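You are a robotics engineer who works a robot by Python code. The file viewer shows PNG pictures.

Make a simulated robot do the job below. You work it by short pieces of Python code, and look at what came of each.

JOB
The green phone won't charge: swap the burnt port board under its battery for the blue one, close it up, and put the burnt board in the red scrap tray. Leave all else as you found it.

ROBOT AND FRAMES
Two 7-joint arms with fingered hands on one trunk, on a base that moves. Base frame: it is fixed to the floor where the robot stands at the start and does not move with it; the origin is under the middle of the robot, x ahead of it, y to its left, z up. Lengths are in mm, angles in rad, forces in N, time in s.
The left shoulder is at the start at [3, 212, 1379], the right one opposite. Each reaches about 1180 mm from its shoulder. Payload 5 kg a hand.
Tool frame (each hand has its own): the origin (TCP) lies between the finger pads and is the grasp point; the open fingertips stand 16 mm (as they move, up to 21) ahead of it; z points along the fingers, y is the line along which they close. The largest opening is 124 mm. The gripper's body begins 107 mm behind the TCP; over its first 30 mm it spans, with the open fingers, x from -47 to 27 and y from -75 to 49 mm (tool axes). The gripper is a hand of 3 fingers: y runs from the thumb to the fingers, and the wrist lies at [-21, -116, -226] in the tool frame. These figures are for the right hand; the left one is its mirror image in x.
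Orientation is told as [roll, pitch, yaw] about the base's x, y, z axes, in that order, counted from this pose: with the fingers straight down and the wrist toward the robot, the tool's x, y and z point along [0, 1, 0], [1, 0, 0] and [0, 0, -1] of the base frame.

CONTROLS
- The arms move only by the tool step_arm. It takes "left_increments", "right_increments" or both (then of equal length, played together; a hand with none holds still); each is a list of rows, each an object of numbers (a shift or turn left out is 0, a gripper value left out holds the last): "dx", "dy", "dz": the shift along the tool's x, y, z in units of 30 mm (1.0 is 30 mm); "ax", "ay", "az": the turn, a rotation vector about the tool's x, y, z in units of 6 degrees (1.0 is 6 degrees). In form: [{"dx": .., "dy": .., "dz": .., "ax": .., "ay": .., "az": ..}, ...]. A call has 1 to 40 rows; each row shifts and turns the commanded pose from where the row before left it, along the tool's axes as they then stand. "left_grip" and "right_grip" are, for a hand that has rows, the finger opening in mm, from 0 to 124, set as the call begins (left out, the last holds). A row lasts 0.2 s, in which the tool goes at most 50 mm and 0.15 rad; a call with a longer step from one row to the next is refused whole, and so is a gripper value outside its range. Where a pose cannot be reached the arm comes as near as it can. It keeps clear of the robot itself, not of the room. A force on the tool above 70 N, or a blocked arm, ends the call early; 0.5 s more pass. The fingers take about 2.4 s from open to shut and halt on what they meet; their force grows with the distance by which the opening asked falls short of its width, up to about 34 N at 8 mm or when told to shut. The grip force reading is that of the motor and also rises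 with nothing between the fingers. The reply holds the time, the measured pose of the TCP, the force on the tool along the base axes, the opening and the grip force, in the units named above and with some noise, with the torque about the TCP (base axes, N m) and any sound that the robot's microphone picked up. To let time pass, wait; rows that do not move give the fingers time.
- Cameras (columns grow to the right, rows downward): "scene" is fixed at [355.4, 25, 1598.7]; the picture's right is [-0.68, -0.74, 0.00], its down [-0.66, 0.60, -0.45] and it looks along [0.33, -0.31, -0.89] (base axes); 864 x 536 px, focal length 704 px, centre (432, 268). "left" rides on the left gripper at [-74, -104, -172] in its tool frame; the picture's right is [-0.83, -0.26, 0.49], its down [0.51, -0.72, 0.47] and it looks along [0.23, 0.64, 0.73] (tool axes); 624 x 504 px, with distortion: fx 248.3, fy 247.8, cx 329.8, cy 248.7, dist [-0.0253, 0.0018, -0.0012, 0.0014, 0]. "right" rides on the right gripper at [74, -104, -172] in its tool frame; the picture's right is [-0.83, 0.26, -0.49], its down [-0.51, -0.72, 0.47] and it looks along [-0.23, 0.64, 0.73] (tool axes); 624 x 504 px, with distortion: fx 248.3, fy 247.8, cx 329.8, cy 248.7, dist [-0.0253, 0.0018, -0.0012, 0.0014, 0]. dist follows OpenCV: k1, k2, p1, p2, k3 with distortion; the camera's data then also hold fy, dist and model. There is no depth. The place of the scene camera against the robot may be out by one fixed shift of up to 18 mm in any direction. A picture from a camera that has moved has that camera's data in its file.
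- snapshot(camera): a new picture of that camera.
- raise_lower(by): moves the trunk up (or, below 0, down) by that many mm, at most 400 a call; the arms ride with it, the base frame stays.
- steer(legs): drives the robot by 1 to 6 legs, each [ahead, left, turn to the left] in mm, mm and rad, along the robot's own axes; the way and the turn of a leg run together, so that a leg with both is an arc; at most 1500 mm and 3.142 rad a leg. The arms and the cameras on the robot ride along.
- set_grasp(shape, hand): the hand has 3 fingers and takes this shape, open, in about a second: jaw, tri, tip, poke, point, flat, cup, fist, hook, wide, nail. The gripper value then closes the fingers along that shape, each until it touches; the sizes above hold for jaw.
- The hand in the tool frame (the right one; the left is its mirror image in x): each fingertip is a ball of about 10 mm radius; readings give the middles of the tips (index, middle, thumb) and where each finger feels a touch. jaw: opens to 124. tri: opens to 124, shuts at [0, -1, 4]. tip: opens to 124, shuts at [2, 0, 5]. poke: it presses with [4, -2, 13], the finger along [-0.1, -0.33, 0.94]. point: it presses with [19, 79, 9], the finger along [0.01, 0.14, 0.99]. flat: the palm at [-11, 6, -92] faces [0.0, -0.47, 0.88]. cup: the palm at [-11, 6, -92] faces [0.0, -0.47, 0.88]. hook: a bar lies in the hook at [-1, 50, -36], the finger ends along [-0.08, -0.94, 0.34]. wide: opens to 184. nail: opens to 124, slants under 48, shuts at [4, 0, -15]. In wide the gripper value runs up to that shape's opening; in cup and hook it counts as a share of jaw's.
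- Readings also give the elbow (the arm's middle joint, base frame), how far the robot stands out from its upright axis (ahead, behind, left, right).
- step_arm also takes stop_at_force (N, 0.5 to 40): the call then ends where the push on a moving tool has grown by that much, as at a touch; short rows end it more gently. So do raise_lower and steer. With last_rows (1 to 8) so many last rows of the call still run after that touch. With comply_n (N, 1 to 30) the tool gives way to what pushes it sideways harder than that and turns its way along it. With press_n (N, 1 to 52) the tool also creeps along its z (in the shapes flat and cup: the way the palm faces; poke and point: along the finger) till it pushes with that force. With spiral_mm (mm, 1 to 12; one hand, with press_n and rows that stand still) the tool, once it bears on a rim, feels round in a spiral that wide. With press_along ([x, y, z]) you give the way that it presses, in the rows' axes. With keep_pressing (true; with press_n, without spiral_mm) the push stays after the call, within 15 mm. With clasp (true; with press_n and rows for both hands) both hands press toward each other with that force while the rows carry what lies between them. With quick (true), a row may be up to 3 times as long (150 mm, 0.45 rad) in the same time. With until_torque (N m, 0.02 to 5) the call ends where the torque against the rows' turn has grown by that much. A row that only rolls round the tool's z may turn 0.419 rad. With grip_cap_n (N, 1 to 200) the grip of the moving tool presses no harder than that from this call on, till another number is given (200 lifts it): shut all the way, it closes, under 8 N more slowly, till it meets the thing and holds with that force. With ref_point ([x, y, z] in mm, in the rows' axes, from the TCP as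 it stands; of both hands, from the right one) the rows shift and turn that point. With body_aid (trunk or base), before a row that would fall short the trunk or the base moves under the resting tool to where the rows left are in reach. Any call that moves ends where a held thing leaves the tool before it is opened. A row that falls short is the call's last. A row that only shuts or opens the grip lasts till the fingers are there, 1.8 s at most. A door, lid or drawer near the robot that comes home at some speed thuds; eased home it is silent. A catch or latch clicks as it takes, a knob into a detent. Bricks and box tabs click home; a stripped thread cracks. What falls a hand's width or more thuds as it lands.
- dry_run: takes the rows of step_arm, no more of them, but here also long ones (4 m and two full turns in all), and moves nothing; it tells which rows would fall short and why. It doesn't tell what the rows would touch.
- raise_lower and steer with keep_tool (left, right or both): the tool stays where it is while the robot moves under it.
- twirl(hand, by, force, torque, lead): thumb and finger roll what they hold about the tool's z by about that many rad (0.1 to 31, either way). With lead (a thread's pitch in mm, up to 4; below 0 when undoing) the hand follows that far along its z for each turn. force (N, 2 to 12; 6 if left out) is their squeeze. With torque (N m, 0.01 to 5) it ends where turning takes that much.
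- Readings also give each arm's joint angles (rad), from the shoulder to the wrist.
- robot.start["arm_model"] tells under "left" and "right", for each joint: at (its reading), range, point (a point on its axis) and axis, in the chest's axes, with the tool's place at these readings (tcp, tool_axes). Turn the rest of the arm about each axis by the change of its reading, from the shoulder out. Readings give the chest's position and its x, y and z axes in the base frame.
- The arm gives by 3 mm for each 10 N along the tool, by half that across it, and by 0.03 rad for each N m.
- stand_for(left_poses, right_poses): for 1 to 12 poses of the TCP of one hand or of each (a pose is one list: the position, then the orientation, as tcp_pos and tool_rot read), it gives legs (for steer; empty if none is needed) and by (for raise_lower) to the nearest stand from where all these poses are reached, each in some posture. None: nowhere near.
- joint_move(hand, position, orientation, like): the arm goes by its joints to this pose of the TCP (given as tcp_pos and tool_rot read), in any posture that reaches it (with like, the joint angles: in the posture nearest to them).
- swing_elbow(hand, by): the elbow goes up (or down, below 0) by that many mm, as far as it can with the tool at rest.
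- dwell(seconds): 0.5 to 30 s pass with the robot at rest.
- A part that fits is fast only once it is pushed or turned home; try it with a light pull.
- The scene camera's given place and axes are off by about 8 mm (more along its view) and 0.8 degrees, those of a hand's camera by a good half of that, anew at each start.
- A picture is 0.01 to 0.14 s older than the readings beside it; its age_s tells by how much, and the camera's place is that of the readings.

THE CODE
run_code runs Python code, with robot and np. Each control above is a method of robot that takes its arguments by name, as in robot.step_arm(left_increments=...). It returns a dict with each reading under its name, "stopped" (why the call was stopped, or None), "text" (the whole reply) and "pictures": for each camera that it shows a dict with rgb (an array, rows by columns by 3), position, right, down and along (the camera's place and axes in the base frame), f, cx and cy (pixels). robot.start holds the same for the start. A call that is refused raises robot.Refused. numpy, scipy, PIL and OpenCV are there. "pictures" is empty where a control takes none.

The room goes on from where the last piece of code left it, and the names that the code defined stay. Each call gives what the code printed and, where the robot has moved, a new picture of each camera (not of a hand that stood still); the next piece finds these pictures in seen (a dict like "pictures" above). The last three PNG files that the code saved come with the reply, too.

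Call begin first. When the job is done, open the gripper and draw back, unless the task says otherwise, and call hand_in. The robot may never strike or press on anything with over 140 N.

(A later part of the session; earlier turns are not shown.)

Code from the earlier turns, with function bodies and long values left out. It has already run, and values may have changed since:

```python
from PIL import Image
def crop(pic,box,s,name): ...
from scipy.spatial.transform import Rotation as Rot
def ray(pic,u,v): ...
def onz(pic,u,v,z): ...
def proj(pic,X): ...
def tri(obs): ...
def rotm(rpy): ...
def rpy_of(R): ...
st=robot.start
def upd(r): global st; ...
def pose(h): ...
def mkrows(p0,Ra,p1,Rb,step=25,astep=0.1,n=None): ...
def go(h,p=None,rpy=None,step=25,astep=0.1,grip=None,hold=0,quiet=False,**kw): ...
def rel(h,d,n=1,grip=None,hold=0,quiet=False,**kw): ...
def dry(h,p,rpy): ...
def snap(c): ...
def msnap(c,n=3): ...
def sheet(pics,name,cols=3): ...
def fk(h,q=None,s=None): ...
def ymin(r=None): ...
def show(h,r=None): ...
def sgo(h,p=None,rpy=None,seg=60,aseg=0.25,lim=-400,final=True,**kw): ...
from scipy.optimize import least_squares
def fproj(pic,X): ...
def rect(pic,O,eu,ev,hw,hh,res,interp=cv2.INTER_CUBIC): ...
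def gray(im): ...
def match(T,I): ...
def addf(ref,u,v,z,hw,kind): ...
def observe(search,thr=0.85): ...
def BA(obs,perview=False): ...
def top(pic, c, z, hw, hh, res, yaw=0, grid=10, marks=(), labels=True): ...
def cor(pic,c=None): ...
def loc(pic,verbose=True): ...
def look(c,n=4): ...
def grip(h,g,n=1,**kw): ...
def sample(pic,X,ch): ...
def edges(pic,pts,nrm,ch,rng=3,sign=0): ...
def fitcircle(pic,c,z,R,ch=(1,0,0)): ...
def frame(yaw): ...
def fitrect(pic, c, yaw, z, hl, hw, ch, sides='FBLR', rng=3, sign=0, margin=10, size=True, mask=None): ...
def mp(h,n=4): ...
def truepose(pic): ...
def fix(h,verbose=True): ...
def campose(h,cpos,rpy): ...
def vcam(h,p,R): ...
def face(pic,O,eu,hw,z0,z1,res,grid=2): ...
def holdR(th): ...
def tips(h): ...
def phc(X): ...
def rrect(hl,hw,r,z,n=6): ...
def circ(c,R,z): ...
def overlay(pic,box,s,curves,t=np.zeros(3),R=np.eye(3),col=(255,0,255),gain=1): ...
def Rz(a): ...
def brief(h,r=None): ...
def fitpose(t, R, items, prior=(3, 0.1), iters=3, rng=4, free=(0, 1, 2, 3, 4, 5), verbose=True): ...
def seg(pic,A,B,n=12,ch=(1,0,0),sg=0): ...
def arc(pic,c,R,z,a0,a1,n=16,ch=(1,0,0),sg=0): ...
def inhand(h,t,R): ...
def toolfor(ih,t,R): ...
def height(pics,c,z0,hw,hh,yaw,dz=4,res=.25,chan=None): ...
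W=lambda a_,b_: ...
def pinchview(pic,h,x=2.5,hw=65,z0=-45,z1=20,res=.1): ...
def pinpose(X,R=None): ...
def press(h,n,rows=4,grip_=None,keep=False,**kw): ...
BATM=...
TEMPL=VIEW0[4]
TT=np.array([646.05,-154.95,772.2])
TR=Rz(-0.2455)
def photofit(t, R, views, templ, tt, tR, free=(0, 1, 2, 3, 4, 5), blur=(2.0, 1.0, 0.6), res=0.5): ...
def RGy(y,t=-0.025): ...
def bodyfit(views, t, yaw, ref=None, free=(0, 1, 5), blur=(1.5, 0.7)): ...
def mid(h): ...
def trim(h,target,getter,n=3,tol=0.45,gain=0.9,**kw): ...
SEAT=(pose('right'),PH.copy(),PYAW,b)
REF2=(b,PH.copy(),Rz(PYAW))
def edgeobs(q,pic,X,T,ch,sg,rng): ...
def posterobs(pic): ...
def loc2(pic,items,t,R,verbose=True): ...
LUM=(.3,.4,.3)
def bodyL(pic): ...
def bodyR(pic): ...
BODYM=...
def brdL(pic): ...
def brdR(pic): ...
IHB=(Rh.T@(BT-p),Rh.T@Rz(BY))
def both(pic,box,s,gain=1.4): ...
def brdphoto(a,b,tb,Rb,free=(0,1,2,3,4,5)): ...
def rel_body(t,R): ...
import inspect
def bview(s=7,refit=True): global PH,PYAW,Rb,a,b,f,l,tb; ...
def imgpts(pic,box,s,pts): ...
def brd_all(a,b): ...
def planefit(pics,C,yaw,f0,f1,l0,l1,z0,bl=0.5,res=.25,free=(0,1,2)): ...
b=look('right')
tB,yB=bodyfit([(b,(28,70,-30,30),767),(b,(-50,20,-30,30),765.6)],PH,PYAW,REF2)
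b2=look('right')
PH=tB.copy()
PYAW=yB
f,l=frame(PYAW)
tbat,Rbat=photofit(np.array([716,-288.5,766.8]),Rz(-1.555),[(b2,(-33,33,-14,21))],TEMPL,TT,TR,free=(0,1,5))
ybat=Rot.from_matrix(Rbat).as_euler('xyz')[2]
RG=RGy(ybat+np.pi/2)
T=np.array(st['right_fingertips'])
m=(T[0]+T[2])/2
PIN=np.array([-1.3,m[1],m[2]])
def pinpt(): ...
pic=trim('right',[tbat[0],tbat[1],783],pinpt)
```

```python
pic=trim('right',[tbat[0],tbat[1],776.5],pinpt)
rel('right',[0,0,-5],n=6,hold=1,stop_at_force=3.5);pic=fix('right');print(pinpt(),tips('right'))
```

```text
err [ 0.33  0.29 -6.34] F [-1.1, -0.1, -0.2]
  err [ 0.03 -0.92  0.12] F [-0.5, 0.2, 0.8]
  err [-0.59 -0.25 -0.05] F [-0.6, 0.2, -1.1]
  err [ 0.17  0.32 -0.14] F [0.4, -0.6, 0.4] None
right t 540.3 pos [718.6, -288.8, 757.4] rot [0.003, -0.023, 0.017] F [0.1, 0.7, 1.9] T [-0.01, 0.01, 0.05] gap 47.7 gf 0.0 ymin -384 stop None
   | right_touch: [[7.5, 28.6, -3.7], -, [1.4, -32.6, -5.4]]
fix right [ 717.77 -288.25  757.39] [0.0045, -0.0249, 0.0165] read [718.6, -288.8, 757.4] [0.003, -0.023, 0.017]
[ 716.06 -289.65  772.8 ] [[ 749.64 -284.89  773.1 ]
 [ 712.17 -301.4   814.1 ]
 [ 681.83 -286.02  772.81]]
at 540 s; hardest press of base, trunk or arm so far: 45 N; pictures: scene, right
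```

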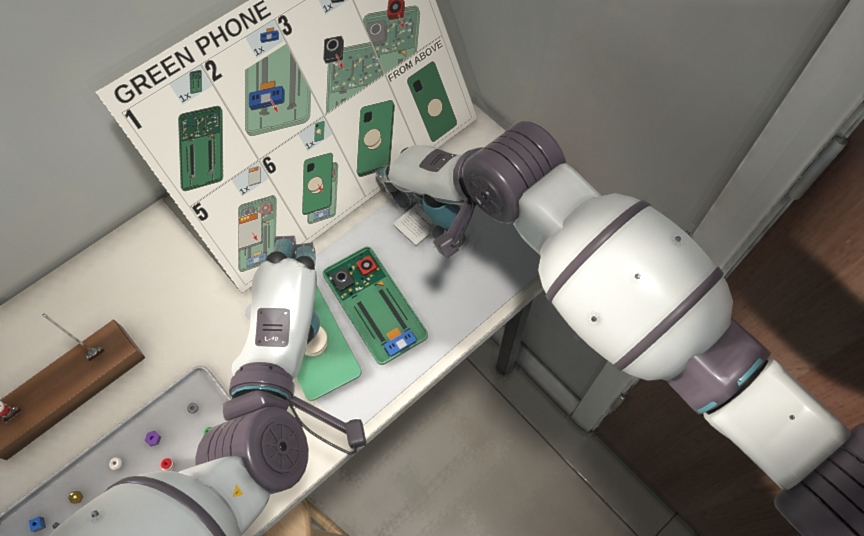

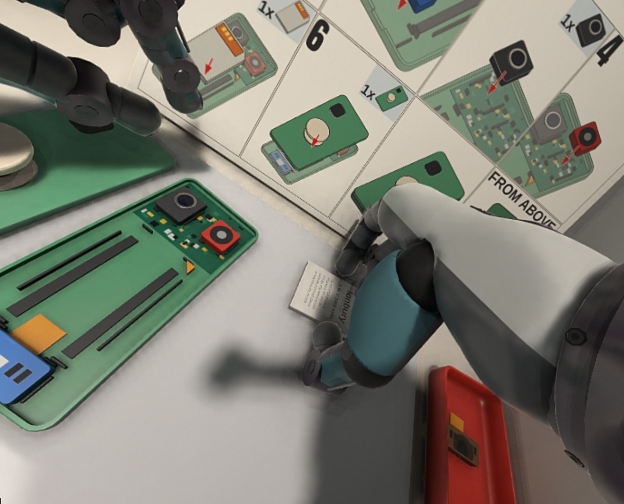

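```python
rel('right',[0,0.6,1.1],n=2,hold=2,quiet=True);fix('right');print(pinpt(),st['right_ft_force'],st['right_touch'])
grip('right',0,n=1,grip_cap_n=6);show('right')
grip('right',0,n=4,grip_cap_n=6);show('right')
grip('right',0,n=4,grip_cap_n=16);show('right')
pic=fix('right');print(st['right_fingertips'],tips('right'))
t_,R_=photofit(tbat,Rbat,[(pic,(-33,-4,-14,21))],TEMPL,TT,TR)
print(inhand('right',t_,R_)[0])
overlay(pic,(270,230,390,350),7,BATM,t_,R_,gain=1.4).save('a.png')
```

```text
fix right [ 717.34 -288.34  757.42] [0.0043, -0.0241, 0.0165] read [718.1, -288.9, 757.5] [0.003, -0.023, 0.017]
[ 715.64 -289.73  772.83] [-1.4, -0.4, -0.1] [[7.7, 30.5, -4.3], None, None]
right t 541.9 pos [718.4, -288.9, 757.8] rot [0.003, -0.023, 0.015] F [0.1, -0.1, 0.5] T [-0.01, -0.01, 0.05] gap 40.9 gf 4.8 ymin -384 stop None
   | right_touch: [[3.3, 22.1, -9.4], -, [1.7, -24.2, -11.8]]
right t 542.9 pos [717.1, -288.6, 758.2] rot [0.003, -0.023, 0.015] F [-0.5, -0.3, 1.0] T [-0.01, 0.01, 0.01] gap 39.3 gf 5.8 ymin -384 stop None
   | right_touch: [[0.4, 22.9, -7.7], -, [-0.2, -22.8, -7.0]]
right t 543.9 pos [717.2, -288.7, 758.6] rot [0.003, -0.023, 0.015] F [0.1, 0.0, 1.9] T [0.01, -0.02, -0.01] gap 38.4 gf 16.4 ymin -384 stop None
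   | right_touch: [[1.0, 24.0, -6.8], -, [-1.1, -23.6, -6.4]]
fix right [ 717.3  -288.3   758.49] [0.0042, -0.0237, 0.0159] read [717.2, -288.7, 758.6] [0.003, -0.023, 0.015]
[[4.3, 29.6, -14.2], [-12.8, -2.7, -70.6], [3.3, -31.5, -16.3]] [[ 746.48 -283.6   773.41]
 [ 713.14 -301.46  828.95]
 [ 685.37 -285.58  774.05]]
photo [ 728.33 -287.23  758.03] [-0.273, -0.1167, -1.6084] rms 1.03
[ 0.89 11.03  0.73]
at 544 s; hardest press of base, trunk or arm so far: 45 N; pictures: scene, right, a.png
```

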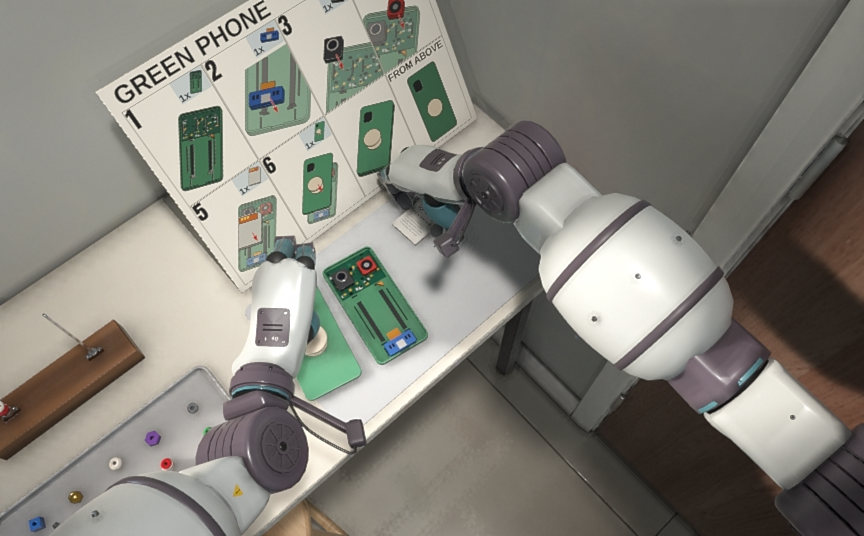

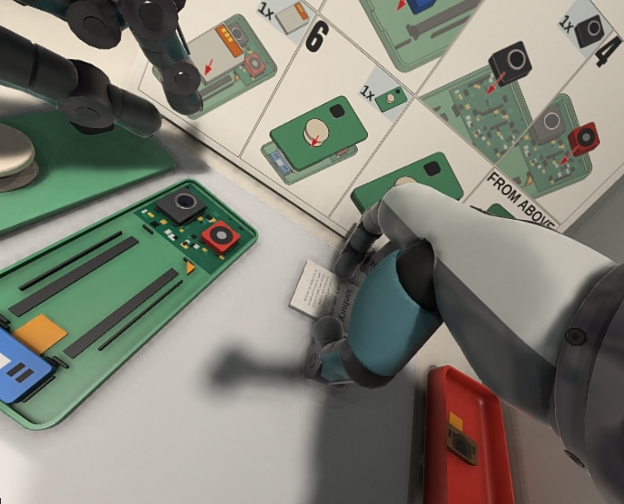

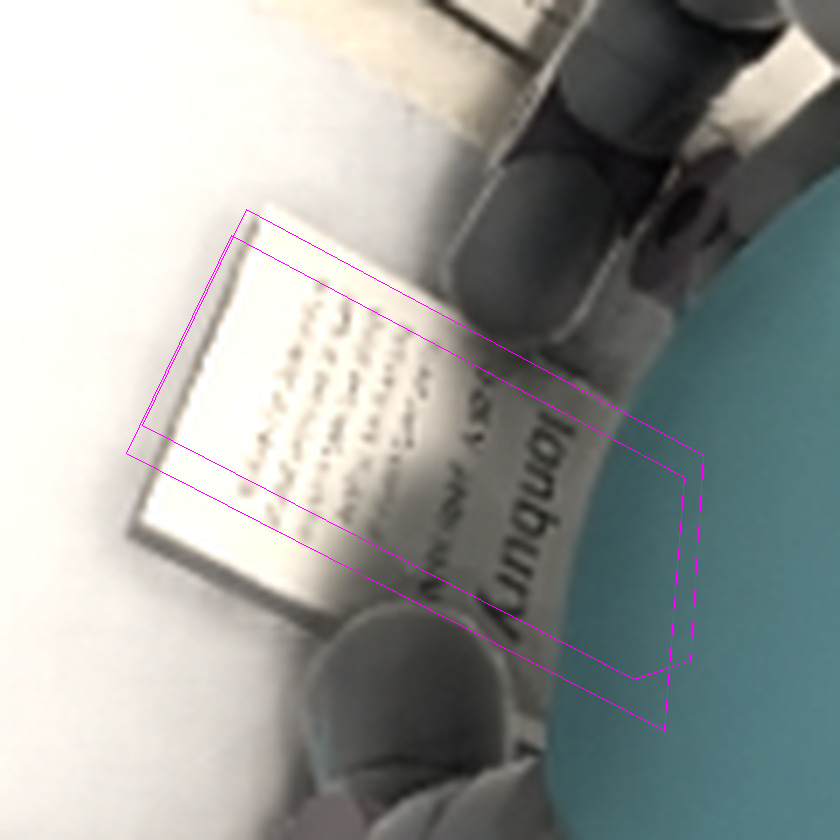

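```python
def batedges(pic): return [seg(pic,(-36.7,-18,0),(-36.7,18,0),ch=LUM,sg=0),seg(pic,(-34,22.8,0),(-14,22.8,0),ch=LUM),seg(pic,(-34,-22.8,0),(-14,-22.8,0),ch=LUM)]
t_,R_=photofit(tbat,Rbat,[(pic,(-33,-12,-16,19))],TEMPL,TT,TR,free=(0,1,5),blur=(1.0,0.6))
IH0=inhand('right',t_,R_);print(IH0[0]);pic0=pic
rel('right',[0,0,8],n=4,hold=3)
pic=fix('right');a=look('left')
crop(pic0,(270,230,390,350),6,'a.png');crop(pic,(270,230,390,350),6,'b.png')
uv=fproj(cor(a),np.array([[716,-288,775]]))[0];crop(a,(int(uv[0]-50),int(uv[1]-35),int(uv[0]+50),int(uv[1]+35)),9,'c.png')
```

```text
photo [ 717.64 -288.29  766.8 ] [0.0, 0.0, -1.5488] rms 0.66
[ 0.04  0.54 -8.3 ]
right t 545.4 pos [717.6, -287.7, 766.2] rot [0.003, -0.023, 0.015] F [-0.4, 0.5, -0.6] T [-0.02, 0.03, -0.04] gap 37.5 gf 16.0 ymin -383 stop None
   | right_touch: [[-1.1, 22.4, -6.1], -, [-0.7, -22.7, -5.7]]
fix right [ 716.71 -287.97  766.3 ] [0.0041, -0.0236, 0.0167] read [717.6, -287.7, 766.2] [0.003, -0.023, 0.015]
loc n 13 med px 0.05 [-0.64  0.31 -0.76] [0.01 0.06 0.05]
at 545 s; hardest press of base, trunk or arm so far: 45 N; pictures: scene, right, a.png, b.png, c.png
```

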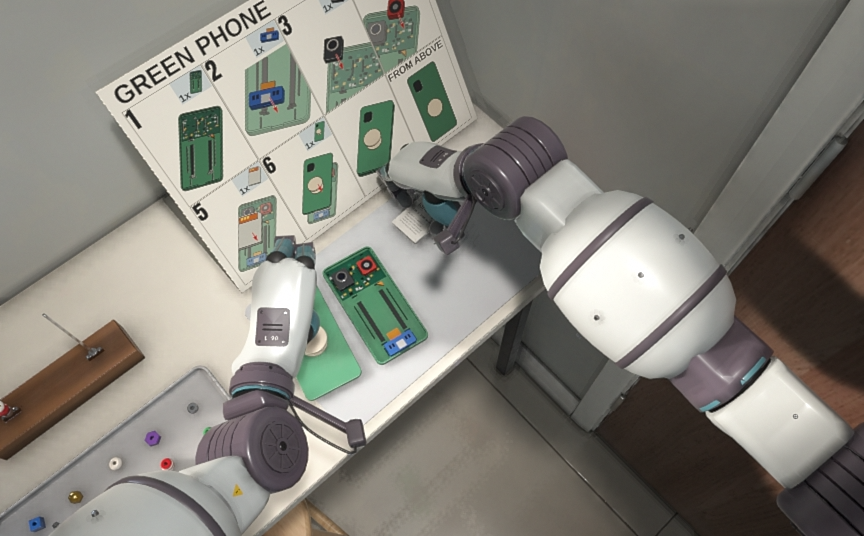

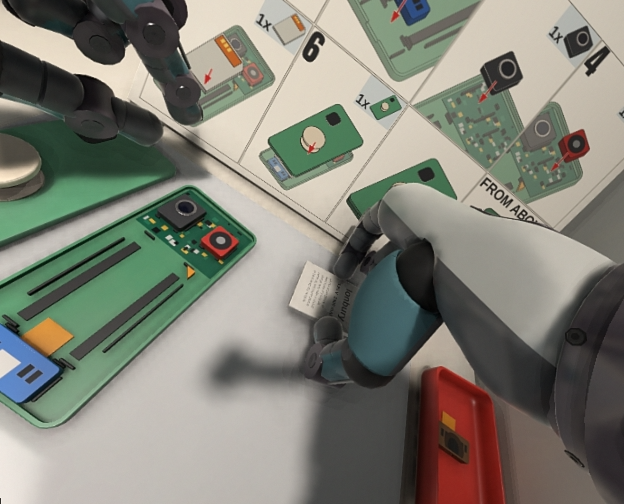

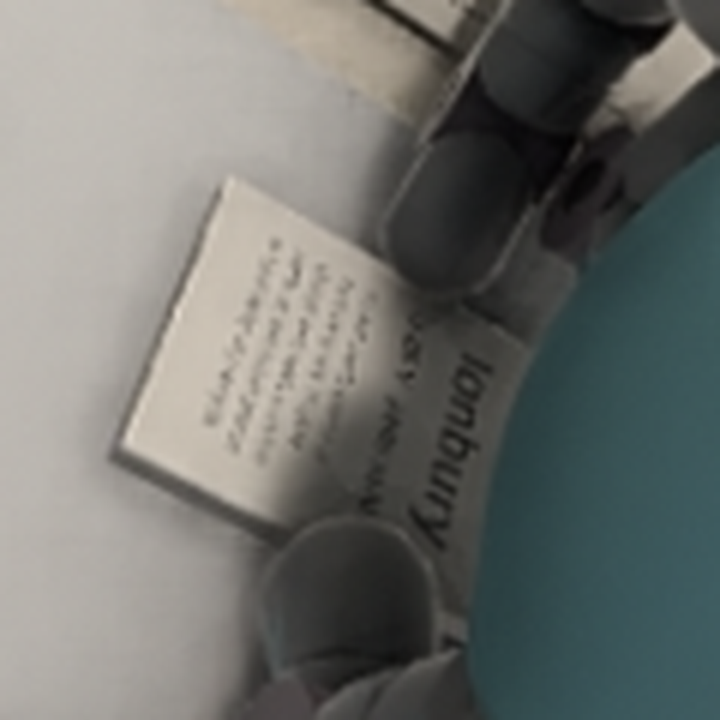

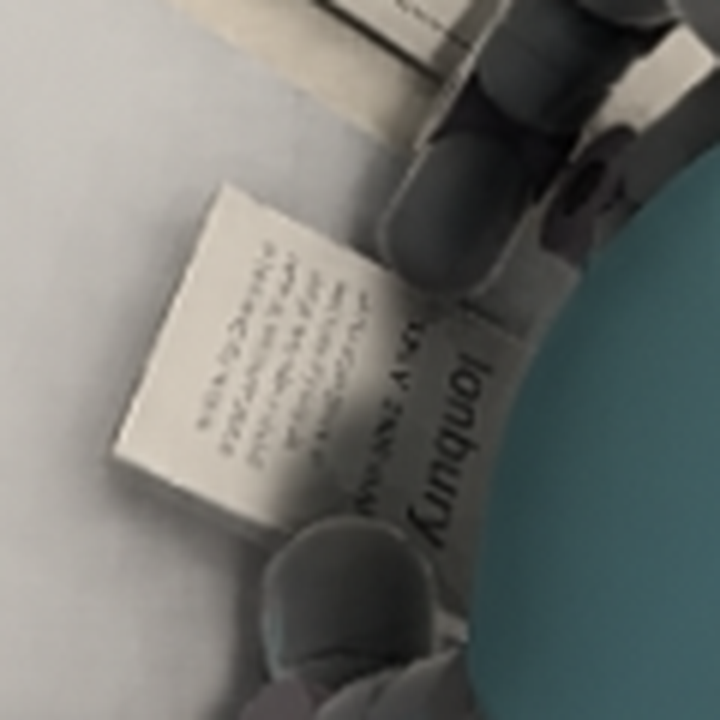

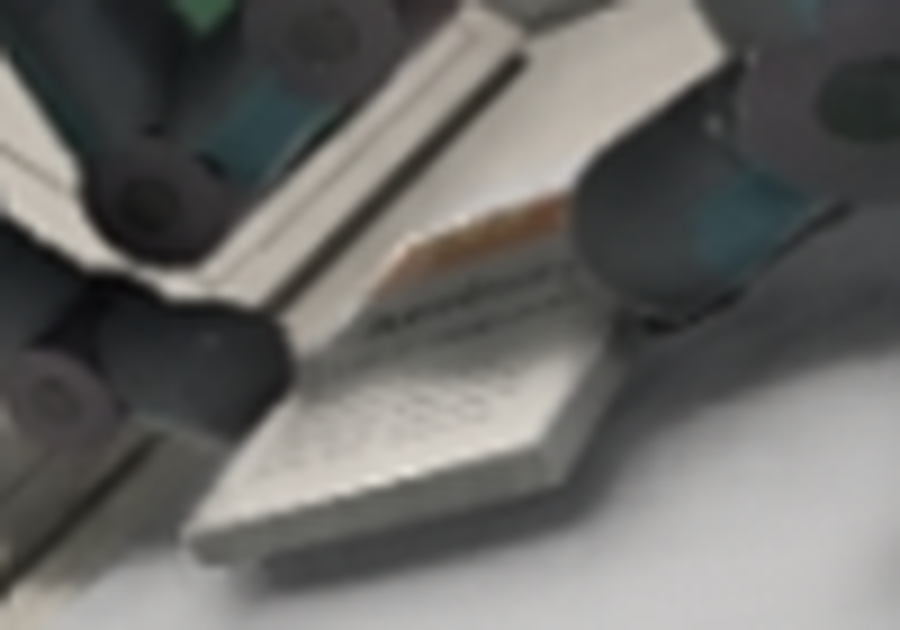

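```python
rel('right',[0,0,35],n=5,hold=1)
p,R=pose('left');rel('left',50*l+np.array([0,0,3]),n=4,hold=1)
go('right',[660,-190,802],step=10,hold=2)
pic=fix('right');a=look('left')
crop(pic,(270,230,390,350),6,'a.png')
uv=fproj(cor(a),np.array([[660,-190,810]]))[0];crop(a,(int(uv[0]-60),int(uv[1]-45),int(uv[0]+60),int(uv[1]+45)),7,'c.png')
```

```text
right t 547.2 pos [716.8, -287.4, 800.8] rot [0.003, -0.023, 0.015] F [0.6, -0.3, -1.0] T [0.0, 0.02, 0.0] gap 37.5 gf 16.0 ymin -384 stop None
   | right_touch: [[-1.1, 23.0, -6.1], -, [-2.1, -22.6, -5.9]]
left t 549.1 pos [749.1, -65.1, 825.8] rot [0.048, -0.798, -0.798] F [0.5, 0.2, 0.7] T [0.01, -0.01, -0.02] gap 7.0 gf 0.0 ymin -383 stop None
   | right_touch: [[-0.6, 23.0, -5.9], -, [-2.4, -22.9, -6.0]]
right t 552.2 pos [659.4, -191.4, 801.7] rot [0.003, -0.022, 0.015] F [-0.1, -0.6, 0.1] T [-0.03, 0.01, -0.03] gap 37.2 gf 15.9 ymin -334 stop None
   | right_touch: [[-1.3, 22.8, -6.6], -, [-1.2, -22.8, -5.8]]
fix right [ 659.44 -190.45  803.06] [0.0046, -0.0208, 0.0176] read [659.4, -191.4, 801.7] [0.003, -0.022, 0.015]
loc n 15 med px 0.04 [-0.89  0.52 -0.38] [0.01 0.07 0.1 ]
at 552 s; hardest press of base, trunk or arm so far: 45 N; pictures: scene, right, left, a.png, c.png
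```

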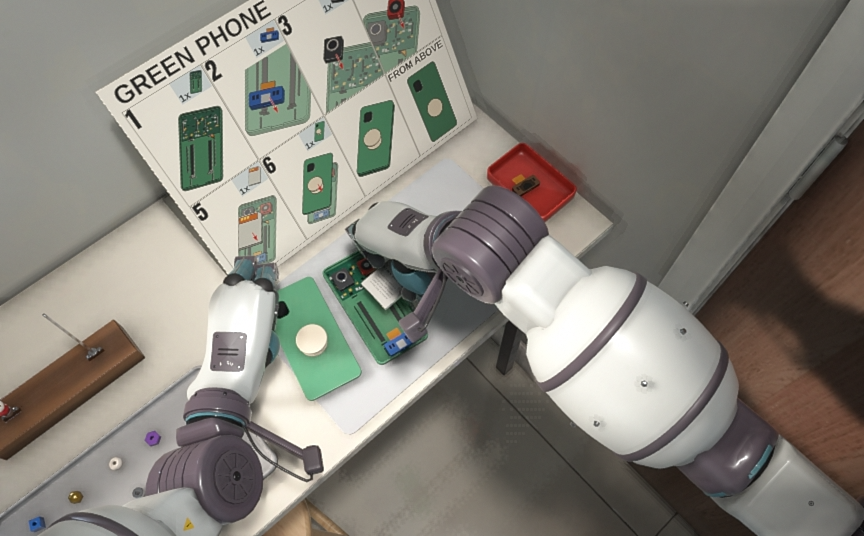

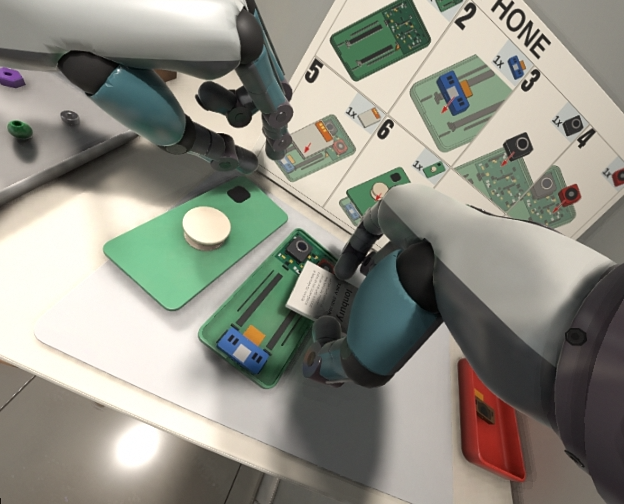

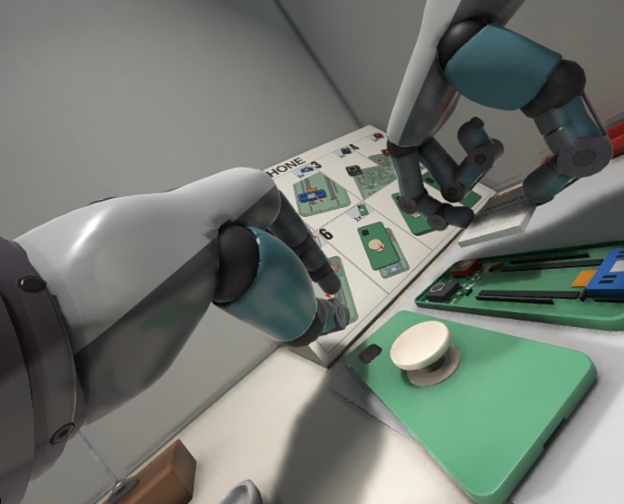

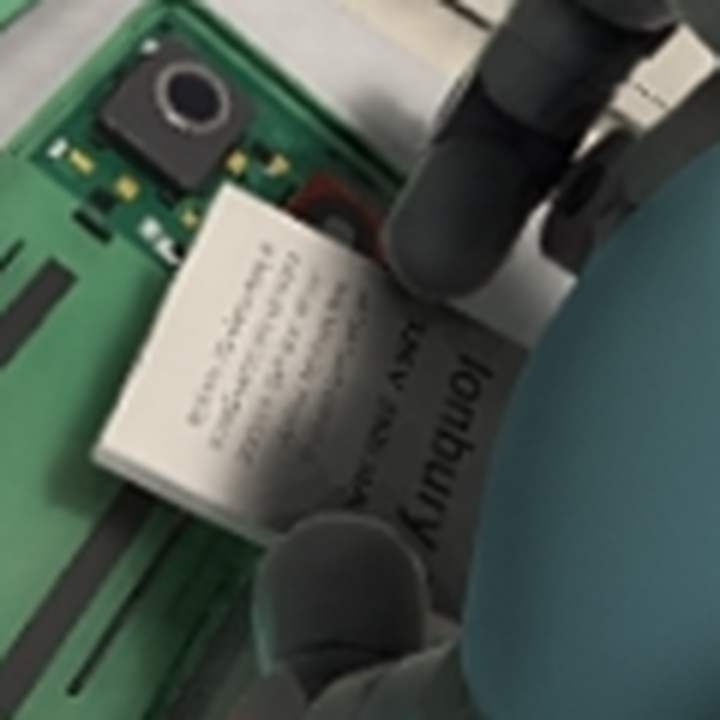

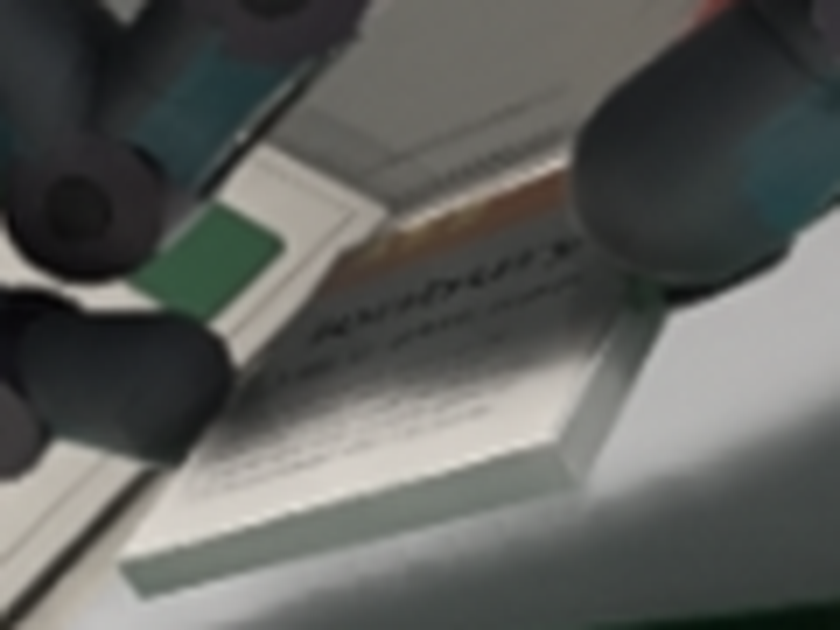

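```python
bxa=(int(uv[0]-60),int(uv[1]-45),int(uv[0]+60),int(uv[1]+45));bxb=(270,230,390,350)
def P_(bx,s,u,v): return (u/s-.5+bx[0],v/s-.5+bx[1])
c1=tri([(cor(a),*P_(bxa,7,120,563)),(cor(pic),*P_(bxb,6,224,181))]);c2=tri([(cor(a),*P_(bxa,7,557,441)),(cor(pic),*P_(bxb,6,95,451))])
print(c1,c2,np.linalg.norm(c1[0]-c2[0]))
p,R=pose('right');t0=p+R@IH0[0];R0=R@IH0[1]
def cornerfit(t0,R0,obs):
    def fn(x):
        R1=Rot.from_rotvec(x[3:]).as_matrix()@R0
        return np.concatenate([fproj(cor(q),(R1@X+t0+x[:3])[None])[0]-u for q,X,u in obs]+[x[:3]*.1,x[3:]])
    r=least_squares(fn,np.zeros(6));print('res',np.abs(r.fun[:-6]).max());return t0+r.x[:3],Rot.from_rotvec(r.x[3:]).as_matrix()@R0
A_=np.array([-36.7,22.8,0]);B_=np.array([-36.7,-22.8,0]);dz=np.array([0,0,-5.2])
t_,R_=cornerfit(t0,R0,[(a,A_,P_(bxa,7,120,563)),(pic,A_,P_(bxb,6,224,181)),(a,B_,P_(bxa,7,557,441)),(pic,B_,P_(bxb,6,95,451)),(a,A_+dz,P_(bxa,7,143,600)),(a,B_+dz,P_(bxa,7,582,487))])
print(t_,Rot.from_matrix(R_).as_euler('xyz'))
it=[seg(pic,(-36.7,-18,0),(-36.7,18,0),ch=LUM),seg(pic,(-34,22.8,0),(-16,22.8,0),ch=LUM),seg(pic,(-34,-22.8,0),(-16,-22.8,0),ch=LUM),
    seg(a,(-36.7,-18,0),(-36.7,18,0),ch=LUM),seg(a,(-36.7,-18,-5.2),(-36.7,18,-5.2),ch=LUM),seg(a,(-34,-22.8,0),(-14,-22.8,0),ch=LUM),seg(a,(-34,-22.8,-5.2),(-8,-22.8,-5.2),ch=LUM),seg(a,(20.5,18,0),(20.5,-8,0),ch=(1,0,-1))]
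t_,R_=fitpose(t_,R_,it,rng=2)
print(inhand('right',t_,R_)[0],Rot.from_matrix(R0.T@R_).as_euler('xyz'))
overlay(pic,bxb,6,BATM,t_,R_,gain=1.3).save('a.png');overlay(a,bxa,7,BATM,t_,R_,gain=1.3).save('c.png')
```

```text
(array([ 683.23, -153.52,  806.59]), [0.4, 0.4]) (array([ 637.03, -152.56,  805.43]), [0.5, 0.5]) 46.22116357123394
res 1.1938407846616315
[ 659.4  -189.63  807.69] [ 0.02 -0.04 -1.59]
pose [ 660.16 -189.37  809.56] [0.0306, -0.0922, -1.5777] med px 0.13
[-1.08  0.88  6.48] [ 0.03 -0.09 -0.03]
at 552 s; hardest press of base, trunk or arm so far: 45 N; pictures: a.png, c.png
```

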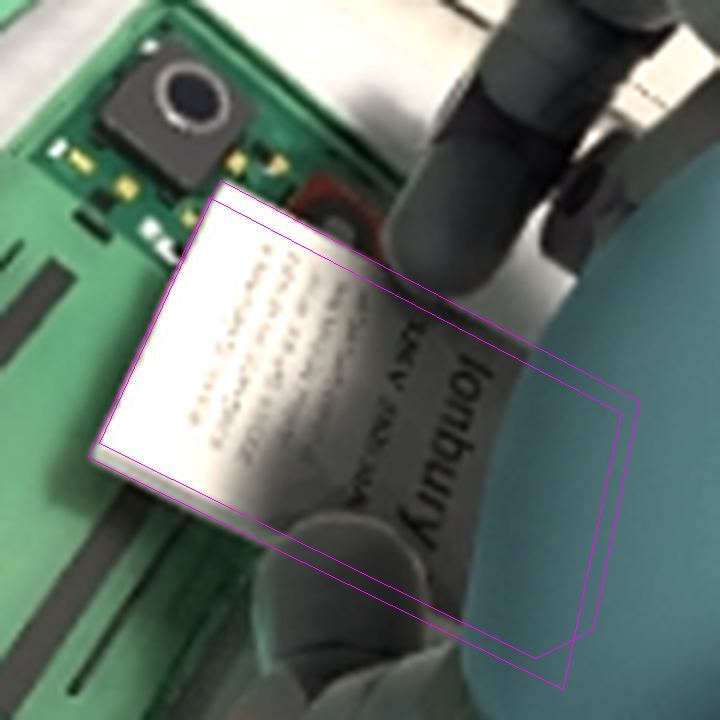

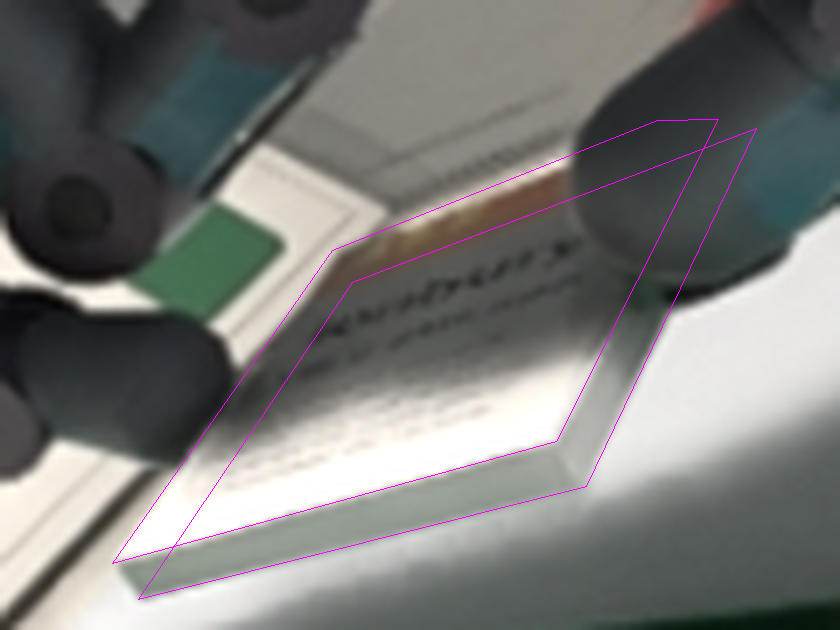

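```python
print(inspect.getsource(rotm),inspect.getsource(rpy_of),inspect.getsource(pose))
import types
names=set()
for k,v in list(globals().items()):
    if isinstance(v,types.FunctionType):
        def walk(co):
            s=set(co.co_names)
            for c in co.co_consts:
                if isinstance(c,types.CodeType): s|=walk(c)
            return s
        for n in walk(v.__code__):
            if n in globals() and not isinstance(globals()[n],(types.FunctionType,types.ModuleType,type)): names.add((n,k))
d={}
for n,k in names:d.setdefault(n,[]).append(k)
print({n:sorted(v) for n,v in d.items()})
```

```text
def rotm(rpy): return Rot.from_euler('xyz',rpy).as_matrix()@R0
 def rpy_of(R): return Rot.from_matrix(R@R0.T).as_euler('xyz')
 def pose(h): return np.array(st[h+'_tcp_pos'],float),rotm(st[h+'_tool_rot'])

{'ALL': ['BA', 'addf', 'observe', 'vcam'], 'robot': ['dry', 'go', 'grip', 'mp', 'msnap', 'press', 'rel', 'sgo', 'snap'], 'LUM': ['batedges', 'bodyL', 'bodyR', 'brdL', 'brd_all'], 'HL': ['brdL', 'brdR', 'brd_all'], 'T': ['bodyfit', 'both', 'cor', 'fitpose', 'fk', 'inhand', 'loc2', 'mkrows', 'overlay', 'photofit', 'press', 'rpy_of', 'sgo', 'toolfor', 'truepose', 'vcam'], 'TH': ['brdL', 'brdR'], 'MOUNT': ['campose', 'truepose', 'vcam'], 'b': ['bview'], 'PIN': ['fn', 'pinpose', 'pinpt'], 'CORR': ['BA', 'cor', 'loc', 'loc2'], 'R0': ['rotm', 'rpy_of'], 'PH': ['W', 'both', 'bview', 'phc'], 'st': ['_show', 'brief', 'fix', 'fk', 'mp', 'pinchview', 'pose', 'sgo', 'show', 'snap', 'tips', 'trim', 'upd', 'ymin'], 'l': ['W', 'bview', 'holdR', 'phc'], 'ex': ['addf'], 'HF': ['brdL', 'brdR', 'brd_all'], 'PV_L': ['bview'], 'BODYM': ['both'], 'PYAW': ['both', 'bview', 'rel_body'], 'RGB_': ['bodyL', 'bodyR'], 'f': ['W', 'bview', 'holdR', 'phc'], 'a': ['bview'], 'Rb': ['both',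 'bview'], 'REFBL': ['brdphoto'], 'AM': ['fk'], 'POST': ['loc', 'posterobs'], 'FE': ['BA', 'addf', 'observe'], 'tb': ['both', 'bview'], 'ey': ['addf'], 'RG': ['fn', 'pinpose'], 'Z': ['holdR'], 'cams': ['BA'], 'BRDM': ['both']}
at 552 s; hardest press of base, trunk or arm so far: 45 N; pictures: none, as the robot has not moved
```

```python
R0=np.array([[0,1,0],[1,0,0],[0,0,-1.]])
print(pose('right')[1],RG)
IH=inhand('right',t_,R_);print(IH[0])
GY=PYAW+np.pi/2
SB=PH-15.2*f+np.array([0,0,772.2])
pT,RT=toolfor(IH,SB+[0,0,30],Rz(PYAW));print(pT,rpy_of(RT))
RG=RGy(rpy_of(RT)[2])
go('right',[pT[0],pT[1],800],step=10,quiet=True)
ok=sgo('right',[pT[0],pT[1],800],RG,aseg=0.2)
pic=fix('right');a=look('left')
```

```text
[[-0.02  1.    0.02]
 [ 1.    0.02  0.  ]
 [ 0.    0.02 -1.  ]] [[-0.01  1.    0.02]
 [ 1.    0.01  0.  ]
 [ 0.    0.02 -1.  ]]
[ 1.09  0.88 -6.48]
[ 652.12 -154.33  795.65] [0.1  0.01 1.4 ]
tuck -332 [131.2, -227.5, 936.6]
right t 562.0 pos [651.7, -154.8, 800.3] rot [-0.001, -0.021, 1.395] F [-0.7, -0.8, -0.6] T [-0.02, 0.0, 0.03] gap 37.5 gf 16.0 ymin -387 stop None
   | right_touch: [[-1.7, 23.0, -6.3], -, [-1.0, -22.9, -5.2]]
fix right [ 651.25 -155.13  799.42] [0.0006, -0.0207, 1.3958] read [651.7, -154.8, 800.3] [-0.001, -0.021, 1.395]
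loc n 13 med px 0.04 [-0.55  0.37 -0.27] [-0.    0.02  0.11]
at 562 s; hardest press of base, trunk or arm so far: 45 N; pictures: scene, right
```

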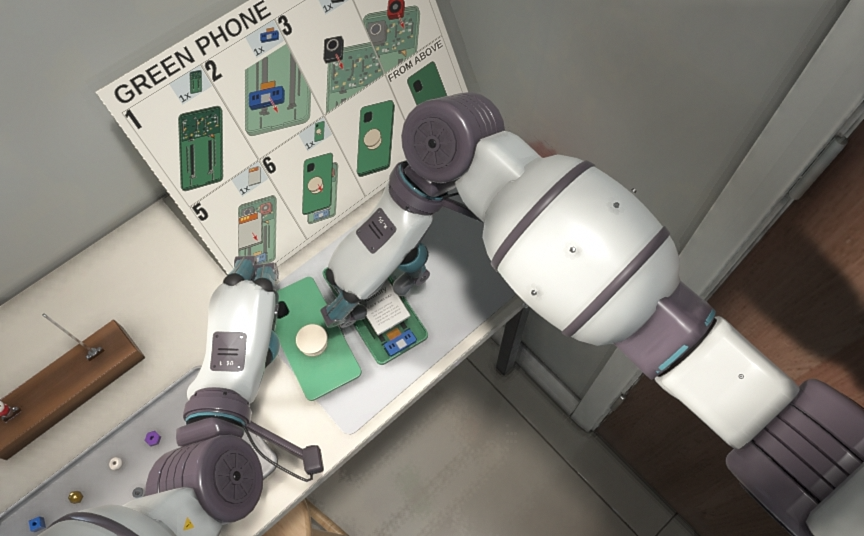

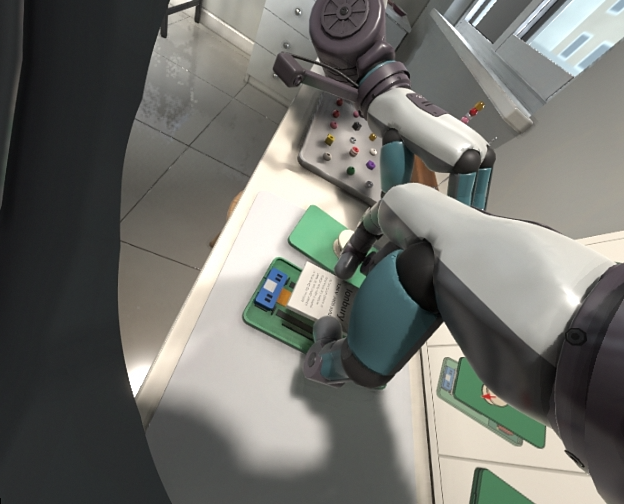

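```python
p,R=pose('right');t_=p+R@IH[0];R_=R@IH[1]
def boxat(pic,X,w,h):
    uv=fproj(cor(pic),np.array([X]))[0];x0=int(min(max(uv[0]-w,0),624-2*w));y0=int(min(max(uv[1]-h,0),504-2*h));return (x0,y0,x0+2*w,y0+2*h)
BAY=[np.array(c,float) for c in ([[-41,24,767.5],[11.3,24,767.5]],[[-41,-24,767.5],[11.3,-24,767.5]],[[-53.2,12.5,767.5],[-53.2,20.8,767.5]],[[-53.2,-12.5,767.5],[-53.2,-20.8,767.5]],[[22.2,12.5,767.5],[22.2,20.8,767.5]],[[22.2,-12.5,767.5],[22.2,-20.8,767.5]])]
def batov(pic,bx,s,gain=1.3):
    return overlay(pic,bx,s,[c@Rz(PYAW).T+PH for c in BODYM[:3]+BAY]+[c@R_.T+t_ for c in BATM],gain=gain)
bxa=boxat(a,PH-15*f+[0,0,785],80,60);bxb=(235,245,365,360)
batov(a,bxa,6).save('a.png');batov(pic,bxb,7).save('b.png');Image.fromarray(a['rgb']).save('c.png')
print([np.round(c.mean(0),1).tolist() for c in BODYM]);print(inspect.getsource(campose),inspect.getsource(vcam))
```

```text
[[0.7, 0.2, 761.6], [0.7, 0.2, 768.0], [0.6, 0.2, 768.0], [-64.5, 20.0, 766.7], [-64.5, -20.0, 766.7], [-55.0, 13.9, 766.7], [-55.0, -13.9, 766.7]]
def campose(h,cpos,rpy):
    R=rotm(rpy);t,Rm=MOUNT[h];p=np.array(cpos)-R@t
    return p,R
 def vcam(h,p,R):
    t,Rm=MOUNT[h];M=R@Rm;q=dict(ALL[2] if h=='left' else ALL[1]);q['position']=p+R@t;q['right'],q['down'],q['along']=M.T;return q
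at 562 s; hardest press of base, trunk or arm so far: 45 N; pictures: a.png, b.png, c.png
```

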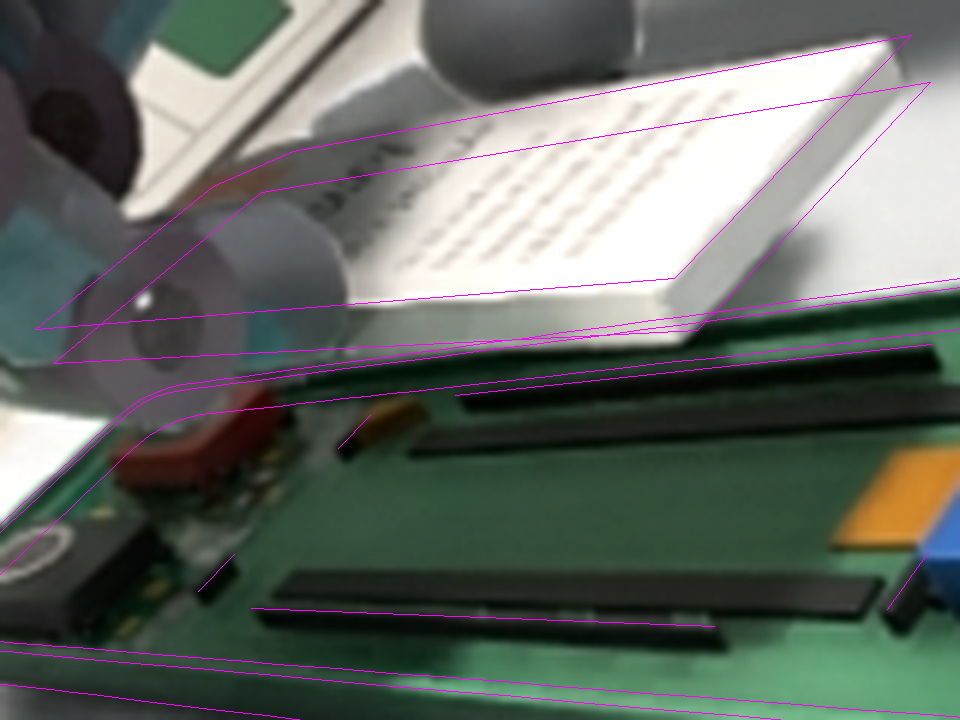

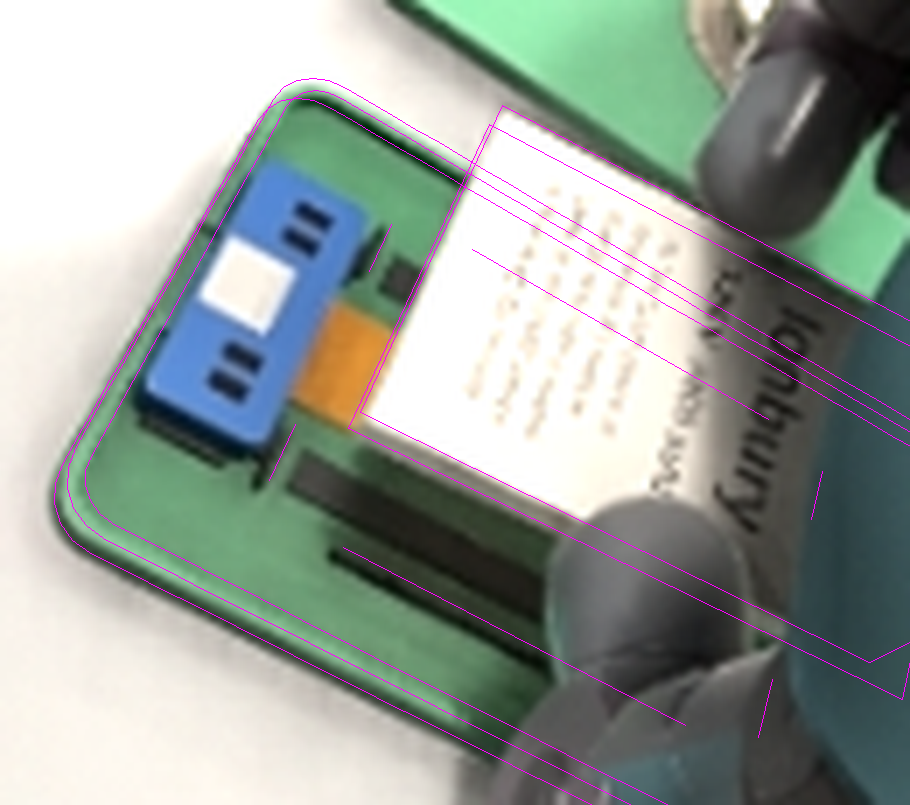

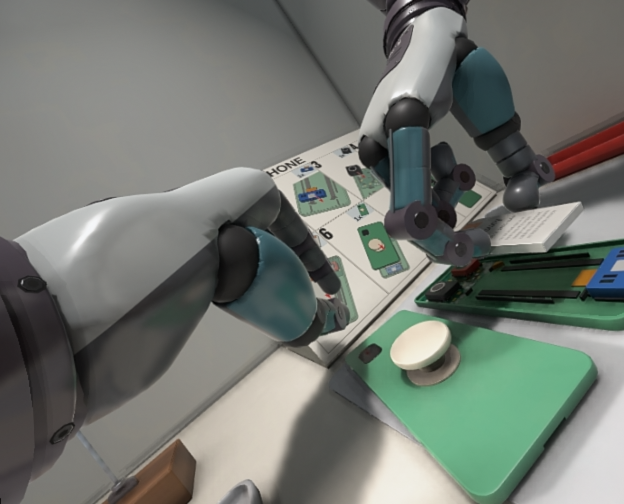

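```python
cp=cor(a)['position'];print(cp,phc(cp))
pn,Rn=campose('left',cp-22*l-2*f+[0,0,0],[0.05,-0.8,-0.87]);q=vcam('left',pn,Rn)
print(pn,phc(pn),fproj(q,np.array([PH+x*f+y*l+[0,0,z] for x,y,z in [(-52,23,772),(-52,-23,772),(-60,36,762),(22,23,772)]])))
go('left',pn,Rn,step=10,astep=0.03,hold=3)
a=look('left',5)
Image.fromarray(a['rgb']).save('c.png')
bxa=boxat(a,PH-15*f+[0,0,780],90,70)
batov(a,bxa,6).save('a.png')
```

```text
[559.06  16.43 867.34] [[-138.92  148.73  867.34]]
[ 735.94 -100.27  826.26] [[ 57.13  68.27 826.26]] [[525.55 325.57]
 [559.56 274.52]
 [541.83 362.16]
 [425.98 316.5 ]]
left t 563.4 pos [736.4, -99.5, 827.4] rot [0.048, -0.802, -0.868] F [0.0, 0.1, -1.3] T [-0.03, -0.01, -0.03] gap 7.0 gf 0.0 ymin -387 stop None
   | right_touch: [[-1.5, 22.9, -5.7], -, [-2.5, -22.0, -4.6]]
loc n 4 med px 0.07 [-0.1   0.48 -0.11] [-0.09 -0.01  0.04]
at 563 s; hardest press of base, trunk or arm so far: 45 N; pictures: scene, left, c.png, a.png
```

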